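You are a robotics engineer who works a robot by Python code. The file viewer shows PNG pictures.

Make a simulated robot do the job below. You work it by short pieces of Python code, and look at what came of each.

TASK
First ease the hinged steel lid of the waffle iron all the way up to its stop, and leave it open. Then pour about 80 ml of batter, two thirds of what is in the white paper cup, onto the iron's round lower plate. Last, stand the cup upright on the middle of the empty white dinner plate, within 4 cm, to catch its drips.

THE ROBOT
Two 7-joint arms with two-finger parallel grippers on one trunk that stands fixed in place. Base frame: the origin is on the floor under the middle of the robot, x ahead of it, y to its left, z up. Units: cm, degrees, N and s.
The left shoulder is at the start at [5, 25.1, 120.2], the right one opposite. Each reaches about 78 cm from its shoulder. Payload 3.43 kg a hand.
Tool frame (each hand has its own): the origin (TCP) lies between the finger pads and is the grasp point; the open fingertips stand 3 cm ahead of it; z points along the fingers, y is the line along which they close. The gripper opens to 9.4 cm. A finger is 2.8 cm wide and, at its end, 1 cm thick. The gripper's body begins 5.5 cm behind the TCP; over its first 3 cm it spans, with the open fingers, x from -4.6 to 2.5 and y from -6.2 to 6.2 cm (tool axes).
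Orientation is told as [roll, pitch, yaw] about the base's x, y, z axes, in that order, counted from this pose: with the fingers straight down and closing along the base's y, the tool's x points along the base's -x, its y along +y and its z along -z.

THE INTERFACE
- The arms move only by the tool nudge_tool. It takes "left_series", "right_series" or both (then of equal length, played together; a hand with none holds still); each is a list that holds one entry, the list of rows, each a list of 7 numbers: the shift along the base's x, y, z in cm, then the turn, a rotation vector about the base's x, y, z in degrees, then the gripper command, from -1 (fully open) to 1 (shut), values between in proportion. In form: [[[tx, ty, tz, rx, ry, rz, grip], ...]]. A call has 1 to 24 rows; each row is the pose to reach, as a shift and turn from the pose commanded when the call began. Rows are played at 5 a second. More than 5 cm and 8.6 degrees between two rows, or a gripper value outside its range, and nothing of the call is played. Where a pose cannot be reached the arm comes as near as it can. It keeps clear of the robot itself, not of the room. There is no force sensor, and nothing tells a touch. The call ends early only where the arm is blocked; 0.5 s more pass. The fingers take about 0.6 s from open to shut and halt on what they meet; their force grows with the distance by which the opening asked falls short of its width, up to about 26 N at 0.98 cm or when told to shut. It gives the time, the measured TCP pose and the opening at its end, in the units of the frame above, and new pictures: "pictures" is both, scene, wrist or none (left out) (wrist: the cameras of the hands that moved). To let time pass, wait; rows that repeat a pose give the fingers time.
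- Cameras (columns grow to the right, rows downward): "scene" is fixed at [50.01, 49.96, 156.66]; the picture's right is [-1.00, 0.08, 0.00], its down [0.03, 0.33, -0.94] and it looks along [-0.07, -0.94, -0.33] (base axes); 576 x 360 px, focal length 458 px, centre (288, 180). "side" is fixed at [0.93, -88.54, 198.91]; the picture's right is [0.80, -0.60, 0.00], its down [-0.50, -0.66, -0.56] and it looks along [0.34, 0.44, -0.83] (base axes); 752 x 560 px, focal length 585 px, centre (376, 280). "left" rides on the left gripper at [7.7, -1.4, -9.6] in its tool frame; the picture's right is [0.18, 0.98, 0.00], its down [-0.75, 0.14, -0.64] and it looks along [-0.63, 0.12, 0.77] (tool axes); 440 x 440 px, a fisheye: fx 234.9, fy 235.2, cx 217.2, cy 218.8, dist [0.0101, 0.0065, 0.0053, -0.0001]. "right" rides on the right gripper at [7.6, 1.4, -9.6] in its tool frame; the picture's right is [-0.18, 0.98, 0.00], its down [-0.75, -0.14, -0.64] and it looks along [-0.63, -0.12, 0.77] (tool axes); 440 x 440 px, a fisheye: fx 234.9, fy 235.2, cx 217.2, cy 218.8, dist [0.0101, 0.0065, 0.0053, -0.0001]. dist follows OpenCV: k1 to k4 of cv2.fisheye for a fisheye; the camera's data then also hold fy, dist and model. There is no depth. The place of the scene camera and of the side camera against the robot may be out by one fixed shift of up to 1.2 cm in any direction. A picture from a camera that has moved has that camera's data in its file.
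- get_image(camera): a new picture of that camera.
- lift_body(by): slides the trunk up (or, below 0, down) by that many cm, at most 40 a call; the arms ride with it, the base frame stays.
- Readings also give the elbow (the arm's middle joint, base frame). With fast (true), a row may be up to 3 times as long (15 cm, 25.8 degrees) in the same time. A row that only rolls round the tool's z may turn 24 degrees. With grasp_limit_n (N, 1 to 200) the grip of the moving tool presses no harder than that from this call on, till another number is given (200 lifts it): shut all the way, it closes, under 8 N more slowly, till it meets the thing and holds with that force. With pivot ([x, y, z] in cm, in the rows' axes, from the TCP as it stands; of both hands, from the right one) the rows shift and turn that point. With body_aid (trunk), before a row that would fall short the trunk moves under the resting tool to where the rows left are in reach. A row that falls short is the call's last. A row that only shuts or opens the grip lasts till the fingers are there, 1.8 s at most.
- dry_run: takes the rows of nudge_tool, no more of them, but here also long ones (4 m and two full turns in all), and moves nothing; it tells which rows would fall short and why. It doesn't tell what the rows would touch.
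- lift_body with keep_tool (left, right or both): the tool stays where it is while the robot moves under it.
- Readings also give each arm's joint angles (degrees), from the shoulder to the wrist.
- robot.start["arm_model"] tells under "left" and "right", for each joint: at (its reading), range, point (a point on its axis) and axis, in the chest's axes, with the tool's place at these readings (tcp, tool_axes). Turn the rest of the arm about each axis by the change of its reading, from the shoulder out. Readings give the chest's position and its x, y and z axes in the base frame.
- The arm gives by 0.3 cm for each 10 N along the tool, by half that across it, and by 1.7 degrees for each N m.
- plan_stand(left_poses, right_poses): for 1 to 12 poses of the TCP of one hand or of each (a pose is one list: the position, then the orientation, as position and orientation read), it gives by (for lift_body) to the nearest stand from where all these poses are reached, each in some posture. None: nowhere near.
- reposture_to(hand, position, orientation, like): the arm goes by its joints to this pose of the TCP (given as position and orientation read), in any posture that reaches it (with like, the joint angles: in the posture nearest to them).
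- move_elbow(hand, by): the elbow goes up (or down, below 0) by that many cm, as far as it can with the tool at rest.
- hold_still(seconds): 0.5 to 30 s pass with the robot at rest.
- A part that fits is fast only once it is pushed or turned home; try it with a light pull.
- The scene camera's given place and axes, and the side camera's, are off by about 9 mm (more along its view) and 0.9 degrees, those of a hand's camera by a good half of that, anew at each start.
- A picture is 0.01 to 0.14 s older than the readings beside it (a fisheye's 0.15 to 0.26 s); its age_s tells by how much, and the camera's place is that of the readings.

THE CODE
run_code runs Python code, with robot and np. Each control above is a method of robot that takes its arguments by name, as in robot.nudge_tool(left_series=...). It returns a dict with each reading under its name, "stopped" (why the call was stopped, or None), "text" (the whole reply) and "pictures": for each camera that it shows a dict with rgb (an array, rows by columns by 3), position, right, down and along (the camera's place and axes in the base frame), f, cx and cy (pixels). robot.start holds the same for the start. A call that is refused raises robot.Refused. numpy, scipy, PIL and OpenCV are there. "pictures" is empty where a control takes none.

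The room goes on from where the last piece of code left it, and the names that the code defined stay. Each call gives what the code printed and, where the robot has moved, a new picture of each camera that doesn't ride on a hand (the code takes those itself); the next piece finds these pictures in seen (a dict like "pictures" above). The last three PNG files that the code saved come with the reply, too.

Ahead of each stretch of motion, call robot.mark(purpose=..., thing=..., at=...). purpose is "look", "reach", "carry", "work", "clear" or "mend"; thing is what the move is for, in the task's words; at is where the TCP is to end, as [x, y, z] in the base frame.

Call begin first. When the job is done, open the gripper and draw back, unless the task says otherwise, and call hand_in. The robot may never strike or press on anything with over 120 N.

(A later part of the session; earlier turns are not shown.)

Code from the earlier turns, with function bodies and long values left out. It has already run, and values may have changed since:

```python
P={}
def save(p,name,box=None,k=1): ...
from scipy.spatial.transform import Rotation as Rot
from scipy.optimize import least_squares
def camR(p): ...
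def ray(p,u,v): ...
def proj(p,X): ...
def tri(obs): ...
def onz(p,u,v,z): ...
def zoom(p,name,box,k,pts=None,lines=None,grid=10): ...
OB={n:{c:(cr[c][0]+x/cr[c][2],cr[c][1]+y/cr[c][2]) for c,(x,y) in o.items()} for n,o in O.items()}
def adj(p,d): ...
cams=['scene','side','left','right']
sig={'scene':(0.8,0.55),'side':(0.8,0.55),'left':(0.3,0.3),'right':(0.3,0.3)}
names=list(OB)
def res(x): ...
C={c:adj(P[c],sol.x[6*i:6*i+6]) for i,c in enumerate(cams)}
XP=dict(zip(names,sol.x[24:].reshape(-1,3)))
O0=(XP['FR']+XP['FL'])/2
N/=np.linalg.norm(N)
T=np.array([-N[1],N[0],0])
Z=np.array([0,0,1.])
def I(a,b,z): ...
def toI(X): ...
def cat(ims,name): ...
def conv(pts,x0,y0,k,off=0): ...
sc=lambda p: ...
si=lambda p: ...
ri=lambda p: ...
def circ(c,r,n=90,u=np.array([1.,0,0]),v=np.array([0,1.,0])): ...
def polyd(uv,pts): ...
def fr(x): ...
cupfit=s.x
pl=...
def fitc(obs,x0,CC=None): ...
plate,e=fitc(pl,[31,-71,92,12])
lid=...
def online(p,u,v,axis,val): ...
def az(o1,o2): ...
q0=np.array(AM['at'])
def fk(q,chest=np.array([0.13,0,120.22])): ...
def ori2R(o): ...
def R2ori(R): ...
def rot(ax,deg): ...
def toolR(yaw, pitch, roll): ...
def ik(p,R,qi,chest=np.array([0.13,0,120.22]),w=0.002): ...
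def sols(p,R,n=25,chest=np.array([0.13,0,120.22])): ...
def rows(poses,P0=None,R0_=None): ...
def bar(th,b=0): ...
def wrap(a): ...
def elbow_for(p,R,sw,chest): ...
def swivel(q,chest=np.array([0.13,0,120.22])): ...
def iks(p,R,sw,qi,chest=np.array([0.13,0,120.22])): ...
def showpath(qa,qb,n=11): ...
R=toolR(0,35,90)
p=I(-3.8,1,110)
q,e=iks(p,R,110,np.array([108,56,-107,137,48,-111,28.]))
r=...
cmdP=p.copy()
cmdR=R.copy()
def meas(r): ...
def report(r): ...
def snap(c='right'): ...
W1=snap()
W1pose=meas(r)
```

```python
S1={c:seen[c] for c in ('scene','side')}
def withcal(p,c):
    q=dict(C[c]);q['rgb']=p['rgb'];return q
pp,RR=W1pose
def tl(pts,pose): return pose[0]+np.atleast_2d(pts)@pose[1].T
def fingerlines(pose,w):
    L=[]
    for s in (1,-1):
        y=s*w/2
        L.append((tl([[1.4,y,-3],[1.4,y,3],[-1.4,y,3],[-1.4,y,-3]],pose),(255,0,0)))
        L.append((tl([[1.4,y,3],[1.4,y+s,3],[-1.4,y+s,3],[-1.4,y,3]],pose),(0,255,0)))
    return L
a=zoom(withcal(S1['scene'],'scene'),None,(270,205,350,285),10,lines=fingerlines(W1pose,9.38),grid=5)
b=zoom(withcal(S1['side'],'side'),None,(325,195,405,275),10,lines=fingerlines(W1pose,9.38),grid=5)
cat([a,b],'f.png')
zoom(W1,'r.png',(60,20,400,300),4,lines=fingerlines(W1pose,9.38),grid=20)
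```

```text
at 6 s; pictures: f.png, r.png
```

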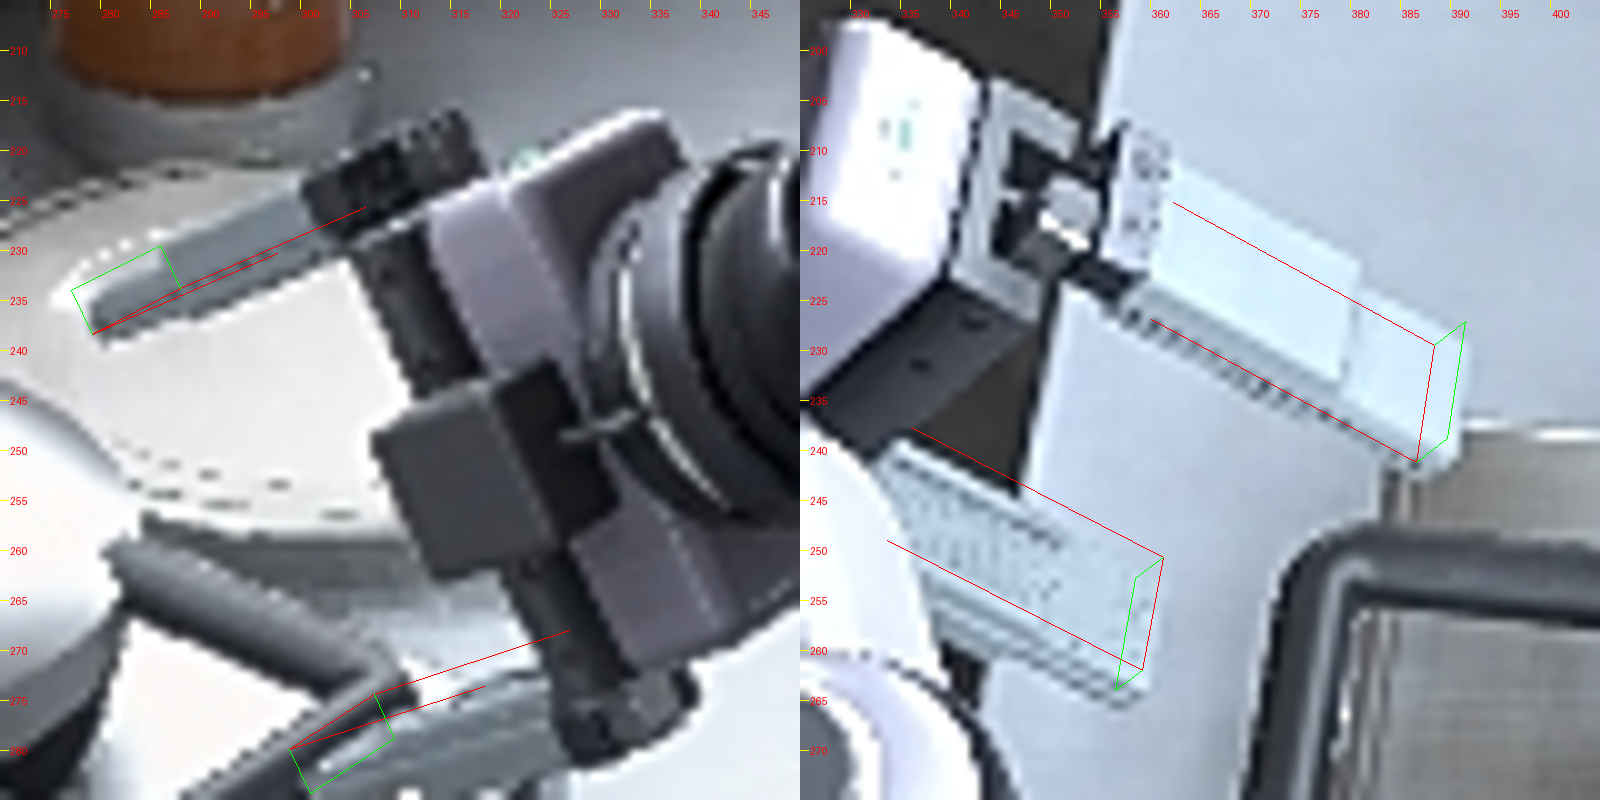

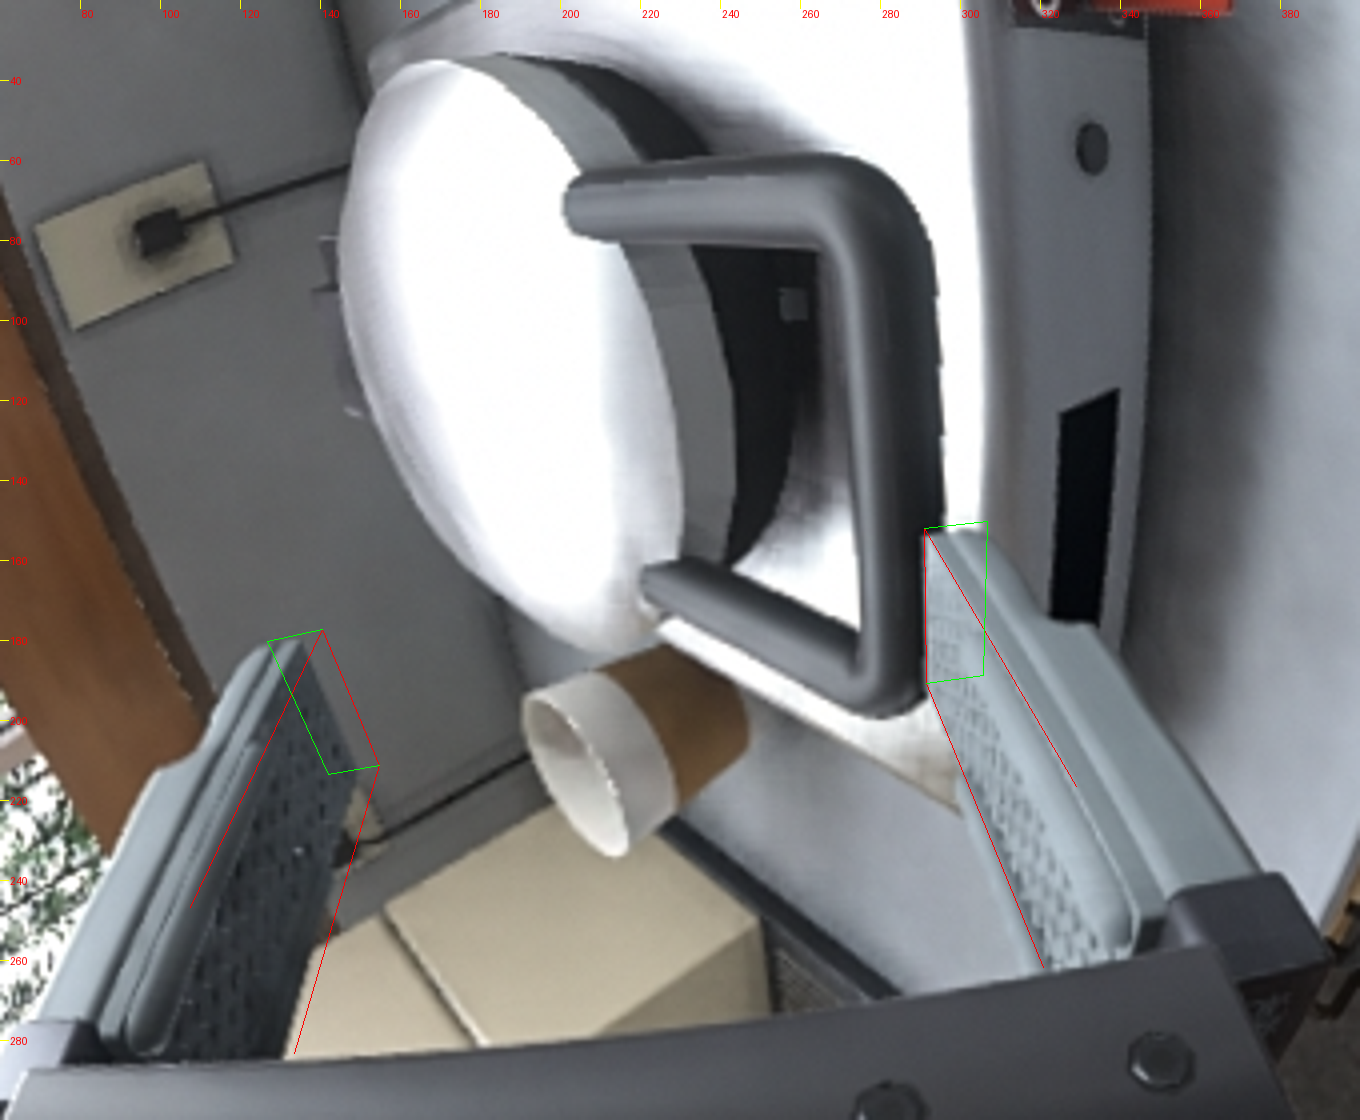

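```python
pose0=(np.array(robot.start['right_position'],float),ori2R(robot.start['right_orientation']))
# nominal right camera in tool frame
mP=pose0[1].T@(P['right']['position']-pose0[0]); mR=camR(P['right'])@pose0[1]
print(mP, W1pose[1].T@(W1['position']-W1pose[0]))
def handcam(p,d):
    # correct a right-hand picture by mount error d (tool frame)
    Rt=camR(p).T@mR  # tool->base
    return adj(p,np.r_[Rt@d[:3],Rt@d[3:]])
VIEWS={'right':P['right'],'W1':W1}
for n,xy in dict(hR=(820,213),hL=(848,570),rR=(612,213),rL=(668,497),sw=(1104,38),led=(998,172),d3=(974,370),d4=(1019,351),BR=(460,103),armBR=(417,277),armBL=(440,370)).items(): OB[n]['W1']=(xy[0]/3,xy[1]/3)
OB['plug']=dict(scene=(179.3,198.8),side=(638.5,324.5),W1=(99.5,78.5)); XP['plug']=I(49,-8,105)
FT=[('W1',W1pose,(1.4,-1),(60+304/4,20+640/4)),('W1',W1pose,(-1.4,-1),(60+355/4,20+775/4)),('W1',W1pose,(1.4,1),(60+926/4,20+535/4)),('W1',W1pose,(-1.4,1),(60+928/4,20+687/4)),
('scene',W1pose,(-1.4,-1),(280,239.5)),('side',W1pose,(1.4,-1),(386.8,242.6)),('side',W1pose,(-1.4,1),(361.2,251.3)),('side',W1pose,(1.4,1),(359.6,264.2))]
def mkcams(x):
    CC={c:adj(P[c],x[6*i:6*i+6]) for i,c in enumerate(['scene','side','left'])}
    for v,p in VIEWS.items(): CC[v]=handcam(p,x[18:24])
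    return CC
def BA():
    global C,XP,calx,names
    names=list(OB)
    def res(x):
        r=[];CC=mkcams(x)
        for i,c in enumerate(cams): r+=list(x[6*i:6*i+3]/sig[c][0])+list(x[6*i+3:6*i+6]/sig[c][1])
        r+=[(x[24]-4.75)/0.15,(x[25]-3)/0.1]
        for c,pose,(fx,s),uv in FT: r+=list((proj(CC[c],tl([fx,s*x[24],x[25]],pose))[0]-uv)/1.0)
        for n,Xn in zip(names,x[26:].reshape(-1,3)):
            for c,uv in OB[n].items(): r+=list((proj(CC[c],Xn)[0]-uv)/(0.7 if c in cams else 1.5))
        return np.array(r)
    s=least_squares(res,np.r_[np.zeros(24),4.75,3,np.ravel([XP[n] for n in names])],loss='soft_l1')
    calx=s.x[:26];C=mkcams(s.x);XP=dict(zip(names,s.x[26:].reshape(-1,3)))
    print(s.x[:24].reshape(4,6),s.x[24:26],s.fun[26:26+2*len(FT)])
    for n in names: print(n,toI(XP[n]),{c:np.round(proj(C[c],XP[n])[0]-uv,1).tolist() for c,uv in OB[n].items()})
BA()
# bar: silhouette edges in W1 at mid length
for uv in [(60+849/4,20+400/4),(60+942/4,20+400/4)]:
    o,d=ray(C['W1'],*uv); oi=toI(o); di=np.array([d@N,d[2]]);di/=np.linalg.norm(di); c=toI((XP['hR']+XP['hL'])/2)[[0,2]]-oi[[0,2]]
    print('edge offset',di[0]*c[1]-di[1]*c[0])
```

```text
[ 7.7   1.31 -9.64] [ 7.51  1.39 -9.56]
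[[ 0.02 -0.92 -0.62  0.52  0.16  0.05]
 [ 0.17 -0.05  0.17  0.02  0.09 -0.43]
 [-0.08 -0.01  0.29 -0.14 -0.25 -0.1 ]
 [ 0.06  0.17  0.31  0.02 -0.59 -0.09]] [4.8  2.94] [-1.15 -0.36  1.21 -0.08 -0.01 -0.35 -0.25  0.8  -0.79  0.41  0.5   0.2   0.02  1.47 -0.44 -0.16]
sw [-3.62 -9.33 92.64] {'scene': [0.4, -0.0], 'side': [-0.2, 0.3], 'right': [0.6, 0.1], 'left': [0.4, 0.2], 'W1': [-2.0, -0.2]}
hR [ -0.72  -4.65 101.7 ] {'scene': [0.4, 0.3], 'side': [0.4, -0.2], 'right': [-0.4, -0.3], 'left': [-0.7, -0.2], 'W1': [0.2, 1.4]}
hL [ -0.95   4.76 101.94] {'scene': [1.2, 0.6], 'side': [0.2, -0.4], 'right': [0.3, 0.8], 'left': [0.0, -0.3], 'W1': [-0.7, -0.9]}
rR [  7.12  -4.95 102.05] {'scene': [-0.8, -1.4], 'side': [-0.2, -0.2], 'right': [-0.7, -0.3], 'left': [0.0, -0.1], 'W1': [2.1, 0.3]}
rL [  7.21   5.29 101.9 ] {'scene': [0.6, -0.1], 'side': [0.3, -0.2], 'right': [-0.3, 0.6], 'left': [0.1, 0.2], 'W1': [3.4, -0.2]}
FR [ -0.07 -12.43  96.8 ] {'scene': [-1.0, -0.1], 'side': [-0.4, 0.1], 'right': [0.1, -0.1], 'left': [-0.2, -0.1]}
FL [-0.09 12.61 96.89] {'scene': [-0.1, -0.0], 'side': [0.1, -0.3], 'right': [-0.2, -0.6]}
BL [29.84 12.55 96.99] {'scene': [-0.2, -0.7], 'side': [-0.1, 0.5], 'right': [0.4, -0.5], 'left': [0.3, 0.4]}
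BR [ 29.83 -12.42  96.74] {'side': [0.2, -0.4], 'left': [-0.2, -0.7], 'W1': [0.4, -0.2]}
blkBL [ 30.12   4.87 101.47] {'scene': [0.1, 0.6], 'side': [-0.1, 0.0], 'right': [-0.0, 0.3], 'left': [-0.6, 0.3]}
armBL [ 29.16   2.92 102.66] {'scene': [-0.3, -0.1], 'side': [-0.5, 0.3], 'right': [-0.2, 0.4], 'left': [-0.1, 0.3], 'W1': [0.9, -0.1]}
armBR [ 29.05  -3.04 102.69] {'scene': [-0.3, 0.2], 'side': [-0.2, 0.2], 'W1': [-1.3, 0.1]}
led [-0.82 -5.34 93.83] {'scene': [-0.0, -0.1], 'right': [0.2, 0.0], 'left': [0.2, 0.3], 'W1': [0.1, -1.0]}
d1 [-0.75  9.52 95.17] {'scene': [0.1, 0.2], 'right': [0.2, 0.4], 'left': [-0.4, -0.2]}
d2 [-0.82  9.69 92.63] {'scene': [-0.4, -0.4], 'right': [0.0, -1.0], 'left': [0.3, 0.0]}
d3 [-0.83  0.73 95.31] {'scene': [0.0, -0.1], 'right': [0.1, 1.0], 'left': [0.0, -0.0], 'W1': [0.9, -0.4]}
d4 [-0.87  0.76 92.64] {'scene': [0.0, -0.1], 'right': [-0.4, -0.0], 'left': [0.4, -0.0], 'W1': [-0.1, 0.2]}
nozzle [ 26.43 -44.94 110.42] {'scene': [0.0, -0.1], 'side': [-0.2, 0.2], 'right': [0.3, 0.4]}
pump [ 38.01 -45.02 112.28] {'scene': [-0.0, 0.2], 'side': [0.1, -0.1], 'right': [-0.4, -0.3]}
plug [ 48.84  -7.98 105.29] {'scene': [0.8, 0.4], 'side': [0.3, -0.2], 'W1': [0.1, 0.8]}
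edge offset -0.43241555178174096
edge offset 1.2439873827499452
at 6 s; pictures: none, as the robot has not moved
```

```python
E=[('W1',(60+849/4,20+400/4)),('W1',(60+942/4,20+400/4)),('side',(340+151/5,180+460/5)),('side',(340+187/5,180+460/5)),('scene',(120+868/5,190+452/5)),('scene',(120+888/5,190+488/5)),('right',(1185/6,120+348/6)),('right',(1165/6,120+385/6)),('left',(505/6,60+452/6)),('left',(472/6,60+482/6))]
def fb(x):
    r=[]
    for c,uv in E:
        o,d=ray(C[c],*uv); oi=toI(o); di=np.array([d@N,d[2]]);di/=np.linalg.norm(di); cc=x[:2]-oi[[0,2]]
        r.append((abs(di[0]*cc[1]-di[1]*cc[0])-x[2])*(3 if c=='W1' else 1))
    return r
s=least_squares(fb,[-1.1,101.6,0.85]);print(s.x,s.fun)
HB=s.x[:2].copy()
for nm,c,uv,z in [('blkFR','side',(511,308),101.47),('blkBR','side',(531,310),101.47),('blkFL','side',(511.5,267),101.47)]: print(nm,toI(onz(C[c],*uv,z)))
# lid bands in W1
for nm,pts_ in dict(top=[(520,103),(590,150),(655,280),(688,400),(692,460)],mid=[(560,105),(640,160),(712,280),(730,400)],low=[(620,108),(690,148),(778,350),(760,430)]).items():
    pts_=np.array(pts_)/3
    f=lambda x:polyd(proj(C['W1'],circ(I(15.35,0.05,x[0]),x[1])),pts_)
    s=least_squares(f,[100,9.8]);print(nm,s.x,s.fun)
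l,e=fitc(lid+[('W1',np.array([(520,103),(590,150),(655,280),(688,400),(692,460)])/3)],[53,-46,101,9.5]);print('lid',l,e,toI(l[:3]))
s=least_squares(fr,cupfit); print(s.x,np.std(s.fun)); print(toI([s.x[0],s.x[1],0]))
plate,e=fitc(pl,plate);print('plate',plate,e,toI(plate[:3]))
```

```text
[ -1.25 101.68   0.83] [-0.01  0.02 -0.13 -0.09  0.08 -0.01  0.08 -0.07 -0.02  0.12]
blkFR [ 26.31  -5.03 101.47]
blkBR [ 30.15  -5.   101.47]
blkFL [ 26.4    4.79 101.47]
top [102.16  10.27] [-0.47  1.21 -1.14 -0.07  0.45]
mid [99.88  9.56] [ 0.25 -1.18  0.9   0.08]
low [97.16  8.97] [ 0.69 -0.16  1.02 -1.51]
lid [ 53.33 -46.56 101.89   9.96] 0.8268879979179118 [ 15.34   0.01 101.89]
[ 70.49 -35.34 100.98   4.36  98.01   4.09  93.03   3.41  90.17   3.08  94.86   3.06] 0.3640702457650871
[19.59 20.06  0.  ]
plate [ 35.88 -75.14  91.82  12.45] 0.5372704206623256 [ 23.12 -32.56  91.82]
at 6 s; pictures: none, as the robot has not moved
```

```python
from scipy.interpolate import CubicSpline, PchipInterpolator
from scipy.spatial.transform import Slerp, RotationSpline
H=np.array([28.25,100.8])
def G(w): return float(np.clip(1-2*w/9.4,-1,1))
def ease(n,a=True,b=True):
    t=np.arange(1,n+1)/n
    if a and b: return 0.35*t+0.65*(0.5-0.5*np.cos(np.pi*t))
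    if a: return 0.35*t+0.65*(1-np.cos(np.pi*t/2))
    if b: return 0.35*t+0.65*np.sin(np.pi*t/2)
    return t
def path(way,n,g0,ts=None,e=(True,True)):
    Ps=np.array([cmdP]+[w[0] for w in way]);Rs=Rot.from_matrix([cmdR]+[w[1] for w in way]);gs=[g0]+[w[2] for w in way]
    if ts is None:
        d=[max(np.linalg.norm(Ps[i+1]-Ps[i]),np.degrees((Rs[i+1]*Rs[i].inv()).magnitude())*0.55) for i in range(len(way))]
        ts=np.r_[0,np.cumsum(d)]
    ts=np.array(ts,float)/ts[-1]
    sp=PchipInterpolator(ts,toI(Ps));rs_=Slerp(ts,Rs)
    return [(I(*sp(t)),rs_(min(t,1)).as_matrix(),float(np.interp(t,ts,gs))) for t in ease(n,*e)]
def steps(ps):
    Ps=[cmdP]+[p[0] for p in ps];Rs=[cmdR]+[p[1] for p in ps]
    return max(np.linalg.norm(Ps[i+1]-Ps[i]) for i in range(len(ps))),max(np.degrees(Rot.from_matrix(Rs[i+1]@Rs[i].T).magnitude()) for i in range(len(ps)))
def dry(ps): return robot.dry_run(right_series=[rows(ps)])['text']
def go(ps,**k):
    global cmdP,cmdR,last
    r=robot.nudge_tool(right_series=[rows(ps)],**k); last=r
    cmdP=ps[-1][0].copy();cmdR=ps[-1][1].copy(); report(r)
    if r['stopped'] or 'short' in r['text']: print(r['text'])
    return r
def wcam(): return handcam(snap(),calx[18:24])
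Rg=toolR(0,30,90);Rp=toolR(0,33,90)
ps=path([(I(-5.3,0.3,106.2),Rp,G(5)),(I(-4.9,0,103.9),Rp,G(4)),(bar(0),Rg,G(4))],10,-1,ts=[0,4,6.5,11.5])
for p,R,g in ps:
    w=(1-g)*4.7; print(toI(p),round(w,1),'lower tip',toI(tl([0,w/2,3],(p,R))[0]),'outer',toI(tl([0,w/2+1,3],(p,R))[0]),'upper',toI(tl([0,-w/2,3],(p,R))[0]))
print(steps(ps),dry(ps))
```

```text
[ -4.19   0.88 109.43] 8.8 lower tip [ -4.21   0.88 104.13] outer [ -4.78   0.88 103.31] upper [  0.77   0.88 111.33]
[ -4.7    0.7  108.54] 7.7 lower tip [ -4.39   0.7  103.66] outer [ -4.95   0.7  102.83] upper [ -0.04   0.7  110.05]
[ -5.14   0.49 107.37] 6.4 lower tip [ -4.41   0.49 103.06] outer [ -4.96   0.49 102.23] upper [ -0.88   0.49 108.37]
[ -5.3    0.27 106.02] 4.9 lower tip [ -4.12   0.27 102.32] outer [ -4.67   0.27 101.48] upper [ -1.44   0.27 106.45]
[ -5.08   0.04 104.48] 4.3 lower tip [ -3.73   0.04 101.04] outer [ -4.28   0.04 100.2 ] upper [ -1.39   0.04 104.65]
[ -4.63   0.   103.41] 4.0 lower tip [ -3.17  -0.   100.11] outer [-3.71  0.   99.26] upper [ -1.02  -0.   103.48]
[ -3.8   0.  102.6] 4.0 lower tip [-2.29  0.   99.33] outer [-2.82  0.   98.47] upper [ -0.2    0.   102.73]
[ -2.8   -0.   102.07] 4.0 lower tip [-1.25 -0.   98.81] outer [-1.76 -0.   97.95] upper [  0.8    0.   102.24]
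[ -1.88   0.   101.79] 4.0 lower tip [-0.31 -0.   98.55] outer [-0.81 -0.   97.68] upper [  1.72   0.   102.  ]
[ -1.25   0.   101.68] 4.0 lower tip [ 0.34 -0.   98.45] outer [-0.16 -0.   97.59] upper [  2.34   0.   101.92]
(np.float64(1.5705515026879528), np.float64(0.8666378183800447)) every row is in reach
at 6 s; pictures: scene, side
```

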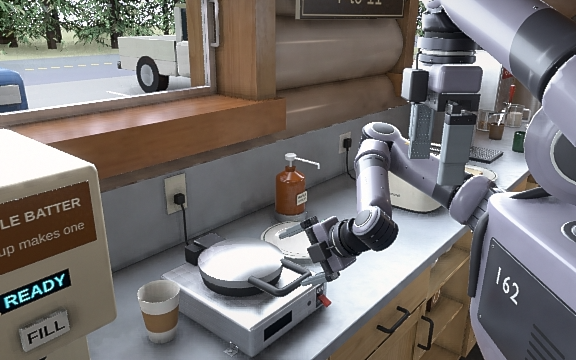

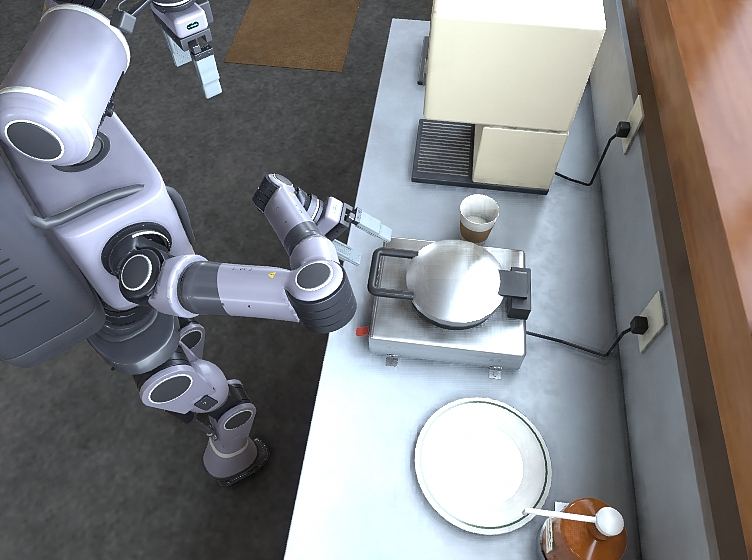

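```python
ps=[(p,R,G(4)) for p,R,g in ps]
r=go(ps)
W2=wcam();W2pose=meas(r)
def barlines(th):
    c=toI(bar(th))
    return [(np.array([I(c[0],b,c[2]) for b in np.linspace(-4.5,4.5,10)]),(0,255,255))]
zoom(W2,'r.png',(0,0,440,320),3,lines=barlines(0)+fingerlines(W2pose,r['right_grip_width']),grid=20)
```

```text
t 8.0 stopped None tcpI [ -1.27  -0.07 101.71] err [-0.05 -0.04  0.03] rot err [0.21 0.21 0.06] grip 4.0 q [107.7, 53.0, -132.5, 134.1, 31.2, -101.8, 42.0] elbowI [ -4.62 -21.84 125.12] chest [0.05, -0.07, 120.49]
at 8 s; pictures: scene, side, r.png
```

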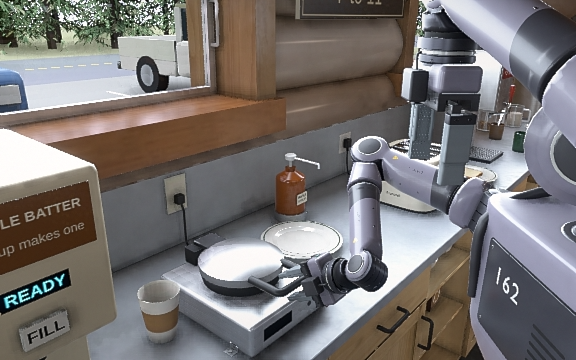

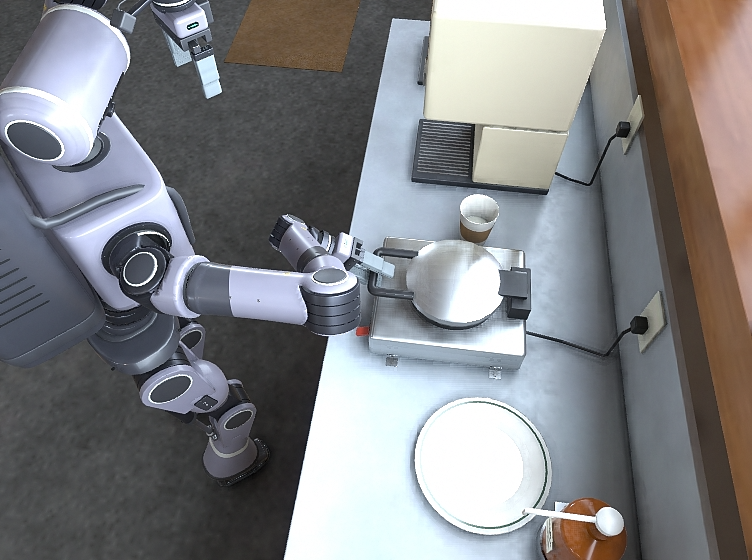

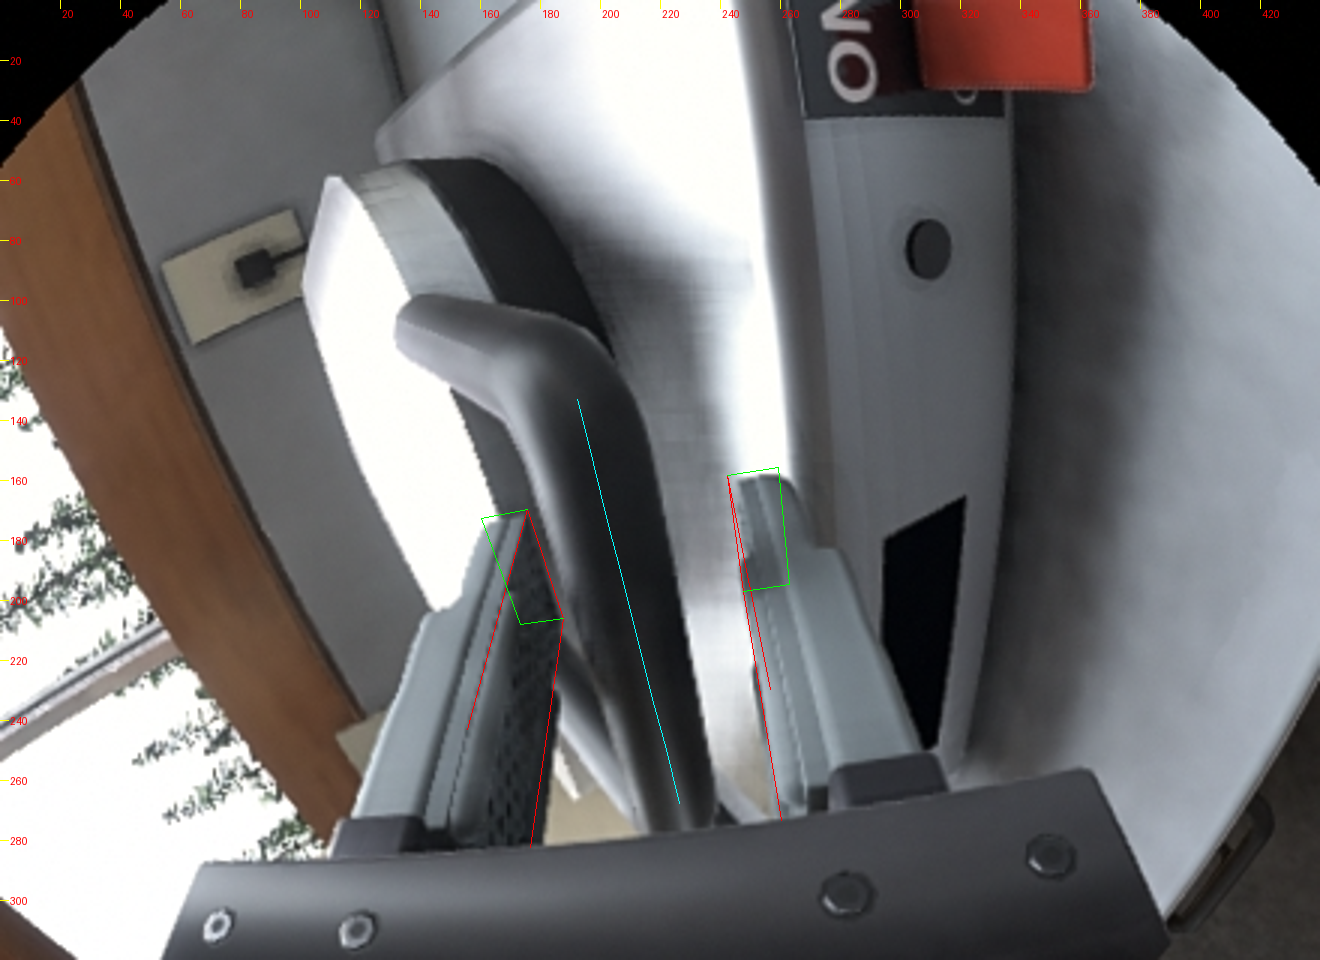

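```python
def lidR(th): return toolR(0,float(np.interp(th,[0,50,100,115],[30,21,4,0])),90)
print(dry([(bar(t),lidR(t),1) for t in range(5,116,5)]))
r=go([(cmdP,cmdR,1)],grasp_limit_n=12)
W3=wcam();W3pose=meas(r)
if 1.2<r['right_grip_width']<1.9:
    robot.mark(purpose='work',thing='hinged steel lid of the waffle iron',at=[float(x) for x in bar(105)])
    r=go([(bar(t),lidR(t),1) for t in 48*ease(14)])
    W4=wcam();W4pose=meas(r)
    cat([zoom(W3,None,(60,20,340,300),3,grid=20),zoom(W4,None,(60,20,340,300),3,lines=barlines(48),grid=20)],'r.png')
```

```text
right hand would fall short: row 23 (row 23: the arm is stretched; short by 1.7 cm and 1.0 degrees; no clear posture reaches the last pose from here; with body_aid the robot looks for a place from which the rows are in reach)
t 9.7 stopped None tcpI [ -1.25  -0.16 101.85] err [-0.1  -0.12  0.17] rot err [0.07 0.07 0.16] grip 2.26 q [107.8, 53.0, -132.5, 134.0, 31.1, -102.0, 41.8] elbowI [ -4.62 -21.84 125.12] chest [0.06, -0.09, 120.49]
at 10 s; pictures: scene, side
```

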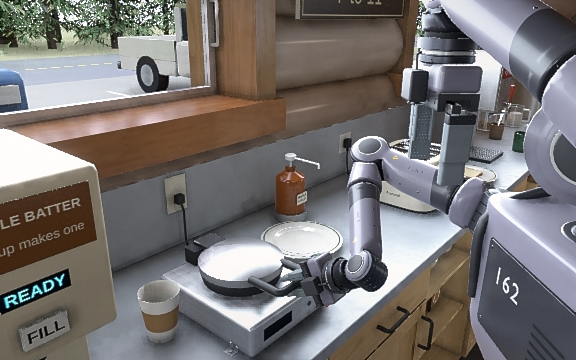

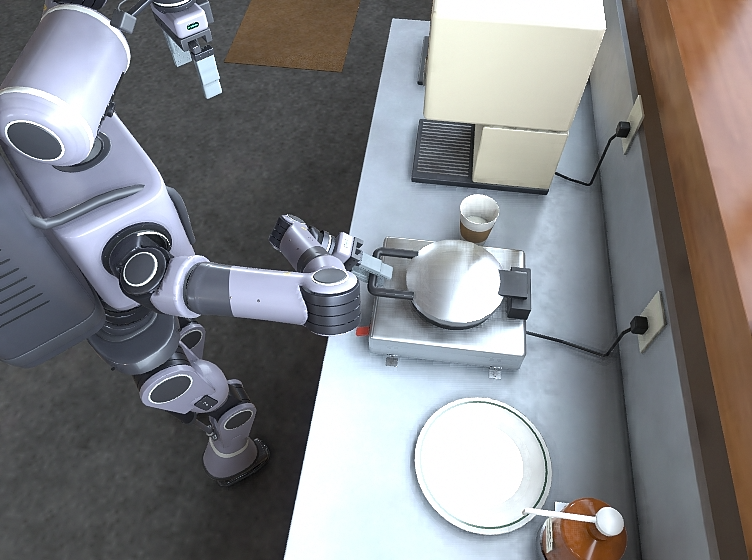

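```python
rr=robot.get_image(camera='right');print(rr['text'])
W3=handcam(rr['pictures']['right'],calx[18:24])
cat([zoom(W2,None,(100,80,320,300),4,grid=20),zoom(W3,None,(100,80,320,300),4,lines=barlines(0)+fingerlines(W3pose,2.26),grid=20)],'r.png')
```

```text
taken
at 10 s; pictures: r.png
```

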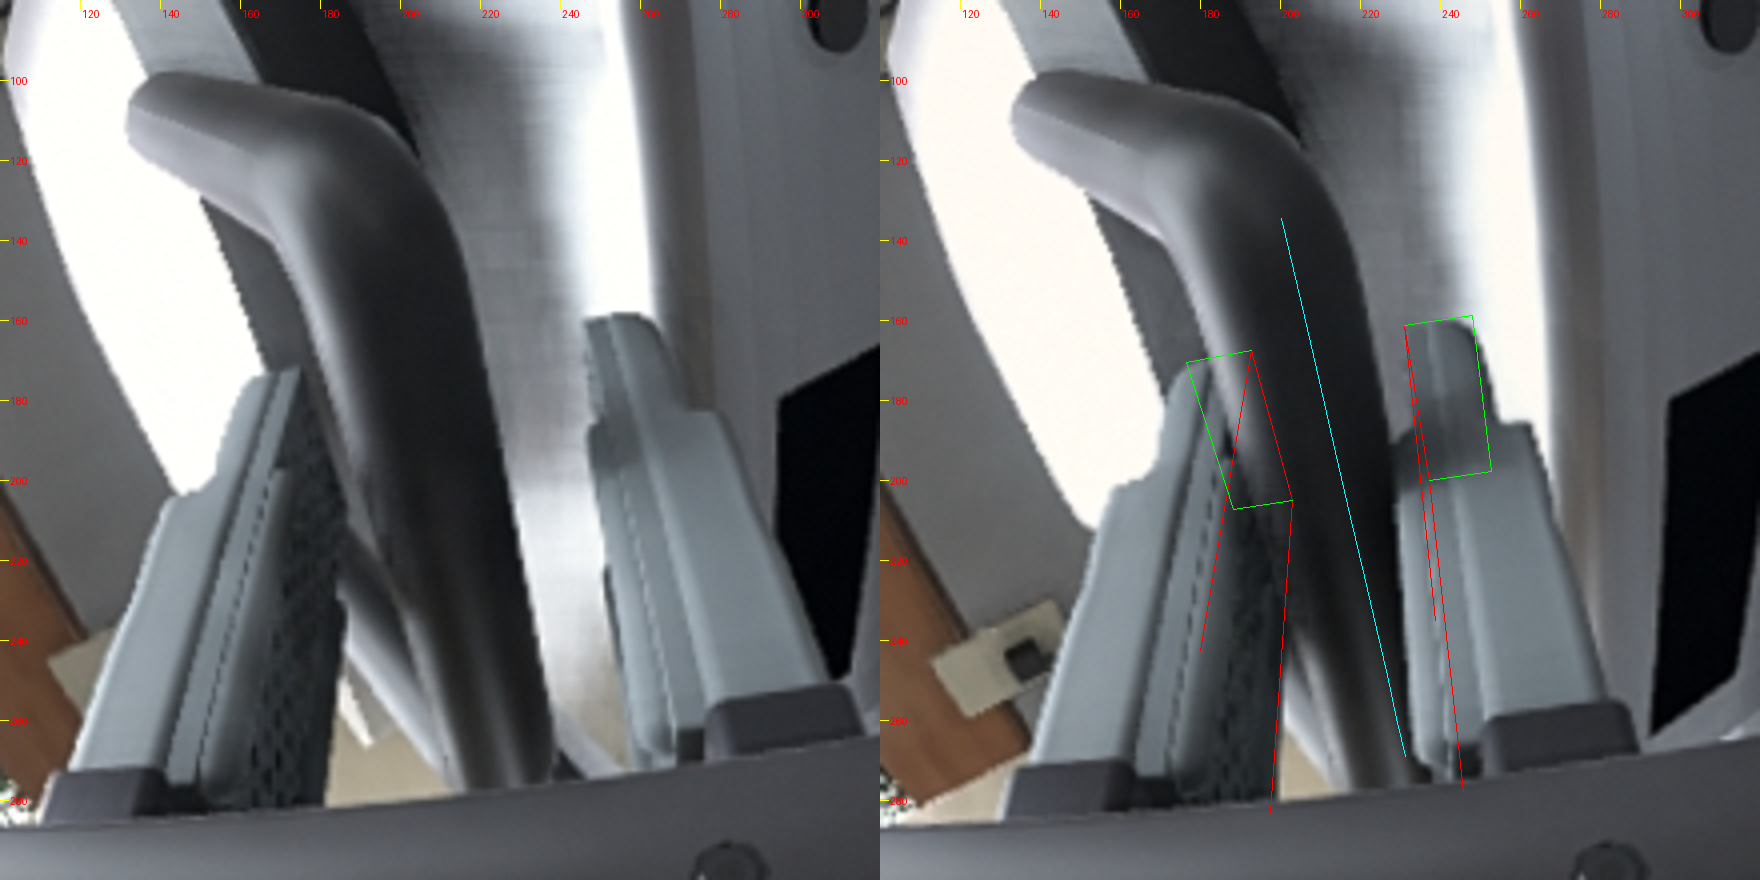

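```python
HB=np.array([-1.2,101.85])
robot.mark(purpose='work',thing='hinged steel lid of the waffle iron',at=[float(x) for x in bar(105)])
r=go([(bar(t),lidR(t),1) for t in 48*ease(14)])
W4=wcam();W4pose=meas(r)
zoom(W4,'r.png',(0,0,440,440),2.5,lines=barlines(48),grid=20)
```

```text
t 12.9 stopped None tcpI [  8.87  -0.03 123.37] err [-0.34  0.29 -0.02] rot err [ 0.24 -0.18 -0.24] grip 2.26 q [136.1, 62.0, -123.4, 118.8, 43.5, -94.3, 3.9] elbowI [ -7.98 -28.6  130.74] chest [-0.15, 0.06, 120.03]
at 13 s; pictures: scene, side, r.png
```

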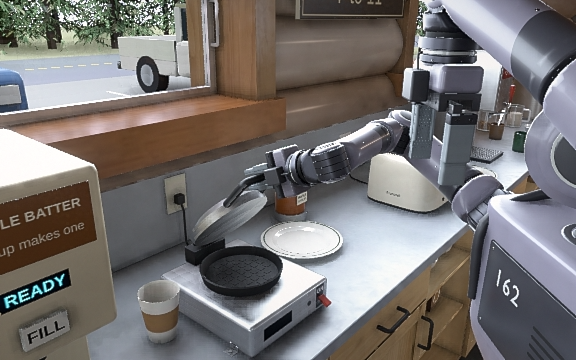

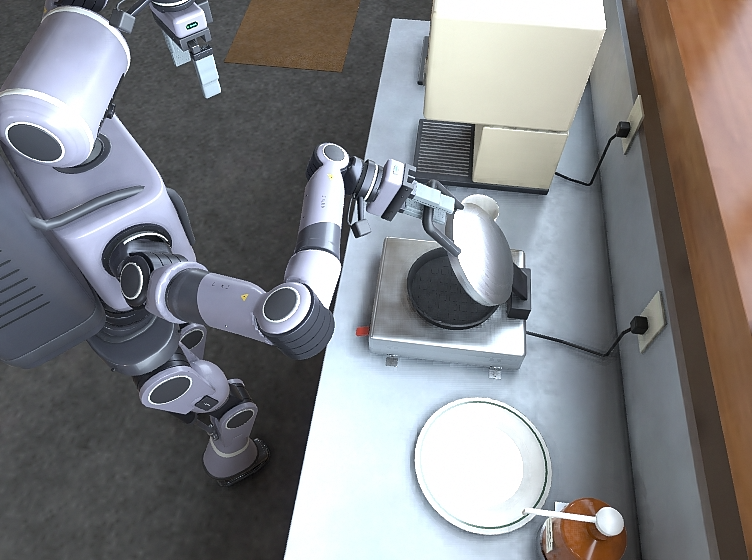

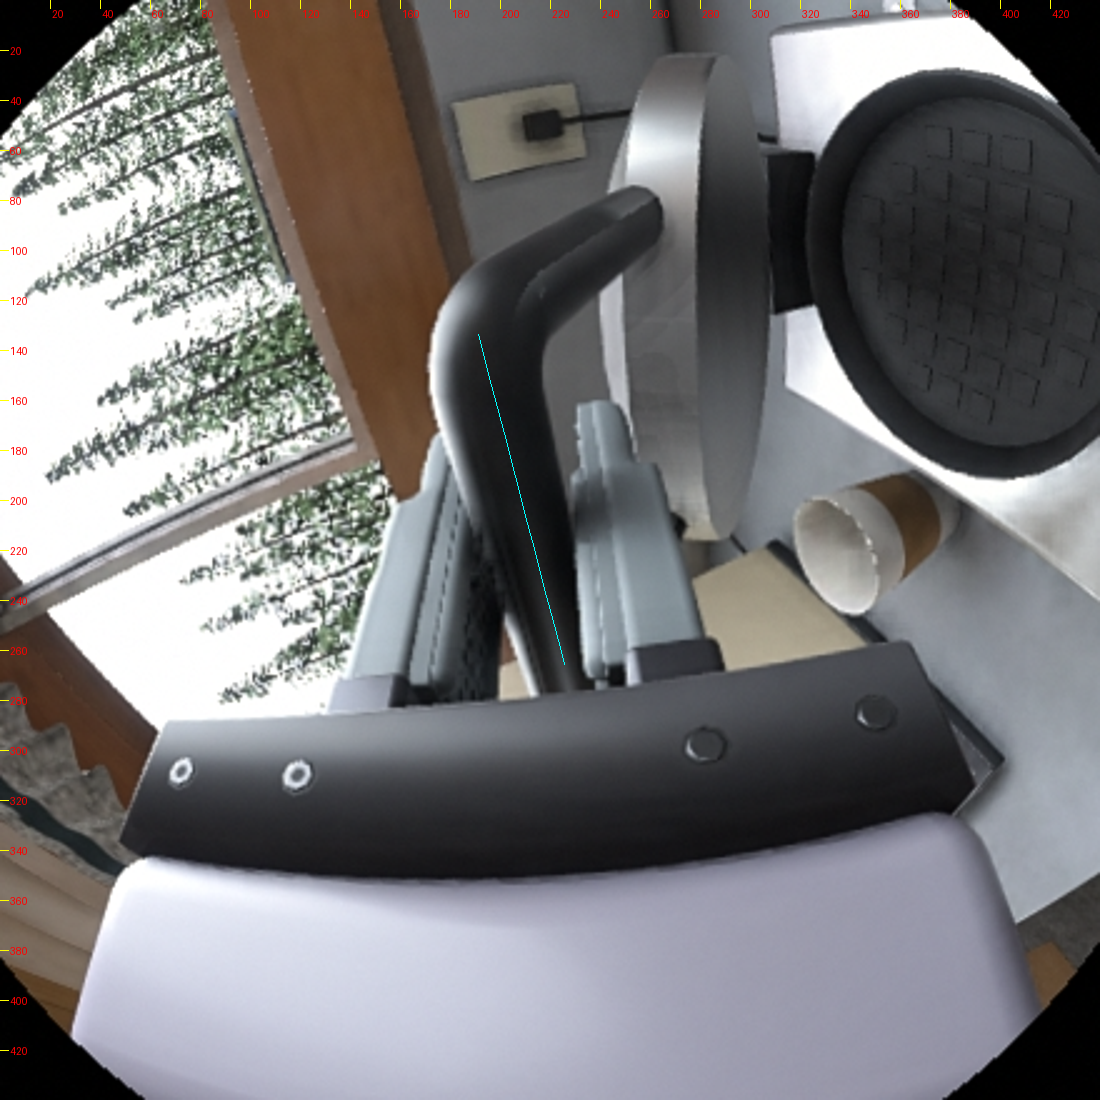

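```python
S4={c:withcal(seen[c],c) for c in ('scene','side')}
def lidpt(Xi,th,H_=None):
    H_=H if H_ is None else H_
    Xi=np.atleast_2d(Xi).astype(float);t=np.radians(th);da=Xi[:,0]-H_[0];dz=Xi[:,2]-H_[1]
    a=H_[0]+da*np.cos(t)+dz*np.sin(t);z=H_[1]-da*np.sin(t)+dz*np.cos(t)
    return O0+np.outer(a,N)+np.outer(Xi[:,1],T)+np.outer(z,Z)
def lidlines(th,H_=None):
    L=[]
    L.append((lidpt(circ([15.34,0,101.89],9.96),th,H_),(255,0,0)))
    L.append((lidpt(circ([15.34,0,99.95],9.6),th,H_),(0,255,0)))
    hp=np.array([[7.1,-5.1,101.85],[3,-5.1,101.85],[-0.3,-5.1,101.85],[-1.2,-4.2,101.85],[-1.2,0,101.85],[-1.2,4.2,101.85],[-0.3,5.1,101.85],[7.1,5.1,101.85]])
    L.append((lidpt(hp,th,H_),(0,255,255)))
    return L
a=zoom(S4['scene'],None,(175,160,295,280),7,lines=lidlines(48));b=zoom(S4['side'],None,(410,185,540,325),6,lines=lidlines(48))
cat([a,b],'f.png')
cat([zoom(W2,None,(90,10,330,300),3.5,lines=lidlines(0),grid=20),zoom(W4,None,(130,10,370,300),3.5,lines=lidlines(48),grid=20)],'r.png')
```

```text
at 13 s; pictures: f.png, r.png
```

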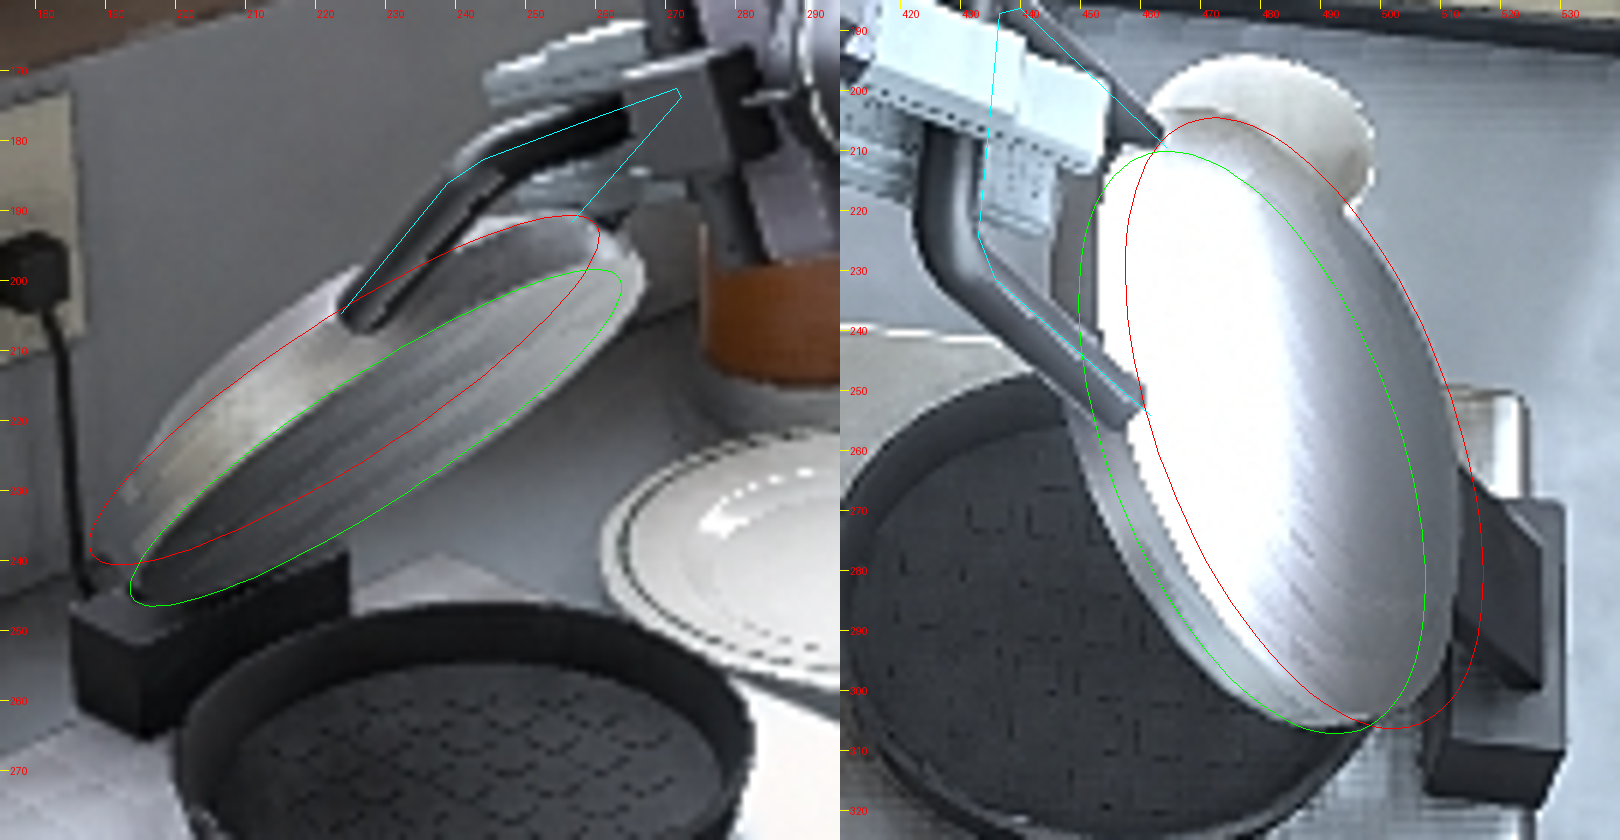

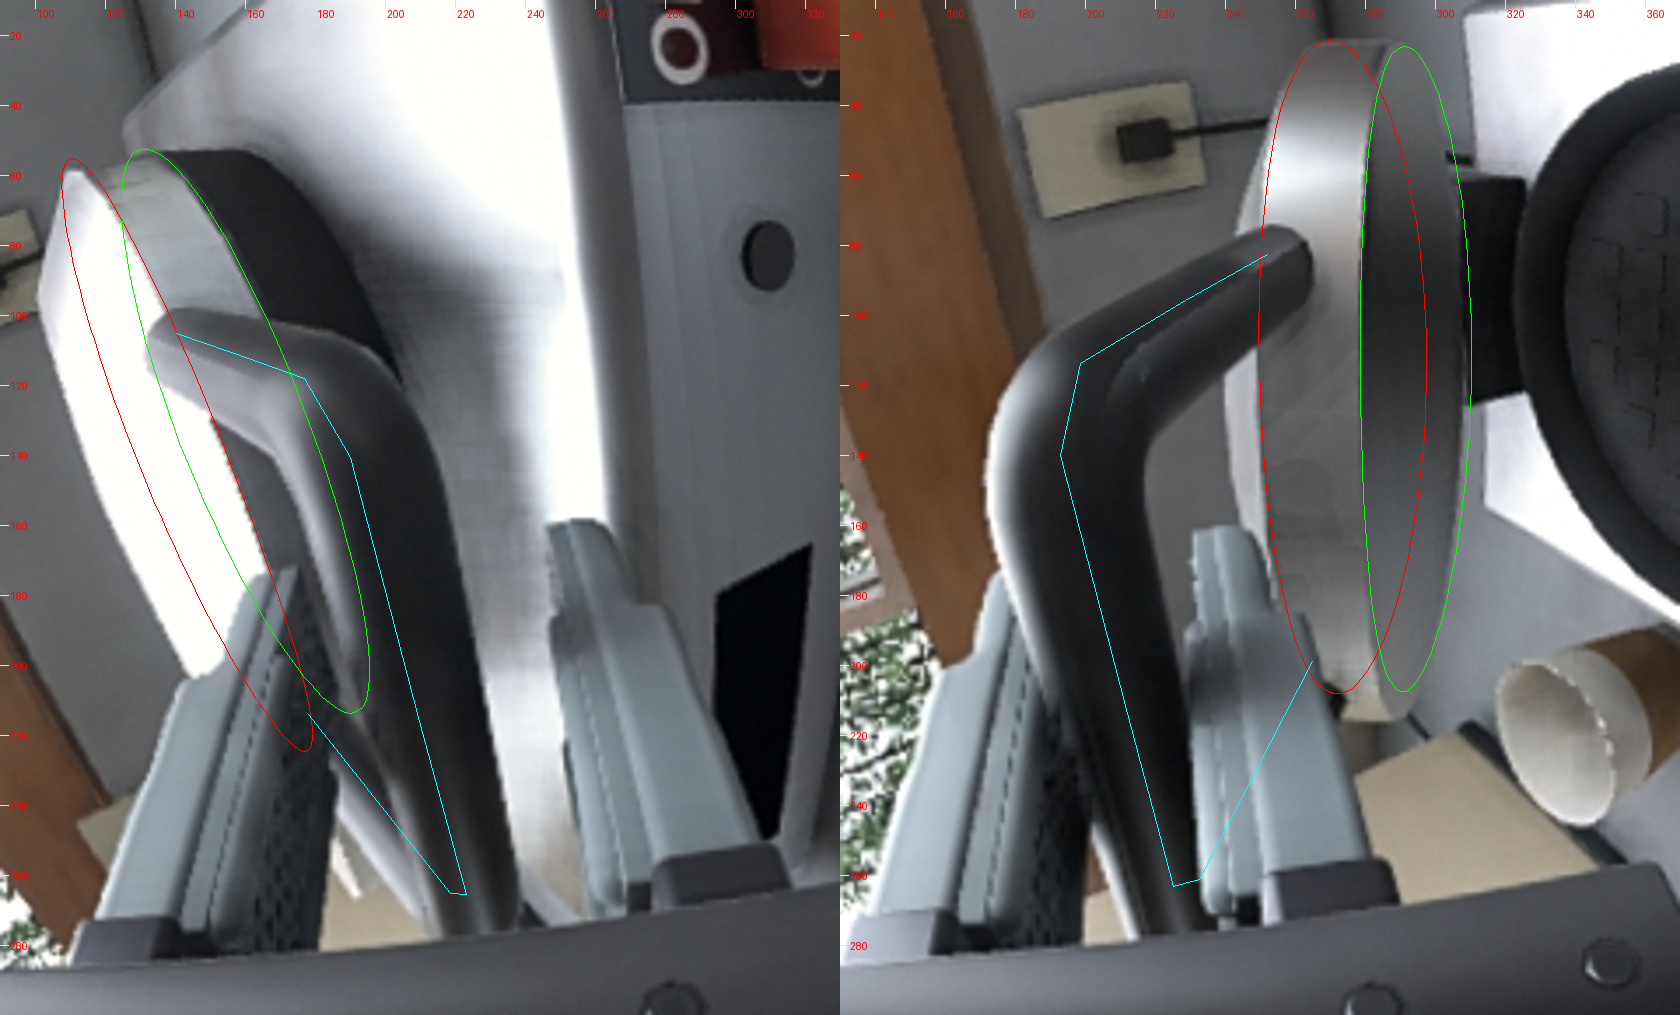

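```python
obs0=[(C['side'],'top',lid[0][1]),(C['scene'],'top',lid[1][1]),(C['W1'],'top',np.array([(520,103),(590,150),(655,280),(688,400),(692,460)])/3),
(C['W1'],'low',np.array([(560,105),(640,160),(712,280),(730,400)])/3),(W2,'top',conv([(85,172),(130,235),(215,425),(265,560)],90,10,3.5)),(W2,'low',conv([(175,165),(225,230),(262,315)],90,10,3.5))]
obs4=[(S4['scene'],'low',conv([(140,590),(200,505),(300,432),(400,365),(500,305),(600,267),(640,272),(620,325),(540,405),(440,480),(330,548)],175,160,7)),
(S4['side'],'top',conv([(1100,200),(1103,300),(1140,450),(1200,570),(1270,670),(1330,715),(1420,705),(1455,620)],410,185,6,840)),
(S4['side'],'low',conv([(1053,280),(1070,420),(1120,550),(1200,665),(1290,722)],410,185,6,840)),
(W4,'low',conv([(1362,300),(1368,150),(1395,50),(1440,100),(1465,300),(1455,520),(1420,680),(1395,718),(1370,620),(1360,450)],130,10,3.5,840))]
LOBS=[obs4]
def fl(x):
    r=[];Hh=x[:2];cs={'top':circ([x[2],x[3],x[4]],x[5]),'low':circ([x[2],x[3],x[6]],x[7])}
    for th,ob in zip([0]+list(x[8:]),[obs0]+LOBS):
        for cam,k,p in ob: r+=list(np.array(polyd(proj(cam,lidpt(cs[k],th,Hh)),np.array(p)))*(0.5 if 'model' in cam else 1))
    r.append((x[0]-28.25)/0.3)
    return np.array(r)
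s=least_squares(fl,[28.25,101.5,15.34,0,101.9,9.96,99.95,9.6,48],loss='soft_l1');print(s.x,np.std(s.fun))
lx=s.x
for th in (lx[8],): 
    b_=lidpt([HB[0],0,HB[1]],th,lx[:2])[0];print(toI(b_),'in tool',W4pose[1].T@(b_-W4pose[0]))
```

```text
[ 28.3  101.88  15.33   0.03 101.91   9.99 100.     9.72  48.01] 0.7128621266561815
[  8.54   0.   123.78] in tool [-0.04 -0.26 -0.46]
at 13 s; pictures: none, as the robot has not moved
```

```python
H=np.array([28.3,101.88]);HB=np.array([-1.2,101.85])
def lidpose(th,off=0.4):
    R=lidR(th);return (bar(th)+off*R[:,2],R,1)
ps=[lidpose(t) for t in 48+(91-48)*ease(13)]
print(steps(ps),toI(ps[0][0]),toI(cmdP))
r=go(ps)
W5=wcam();W5pose=meas(r)
zoom(W5,'r.png',(0,0,440,440),2.5,lines=lidlines(91),grid=20)
```

```text
(np.float64(2.3362312588151872), np.float64(1.53907545708173)) [  9.52  -0.   124.17] [  9.32  -0.   123.39]
t 15.8 stopped None tcpI [ 29.1   -0.13 131.34] err [-0.15 -0.03  0.01] rot err [ 0.31 -0.25 -0.04] grip 2.26 q [124.6, 53.0, -120.1, 71.0, 30.9, -59.5, -10.0] elbowI [ -6.24 -23.28 130.32] chest [-0.08, -0.06, 120.19]
at 16 s; pictures: scene, side, r.png
```

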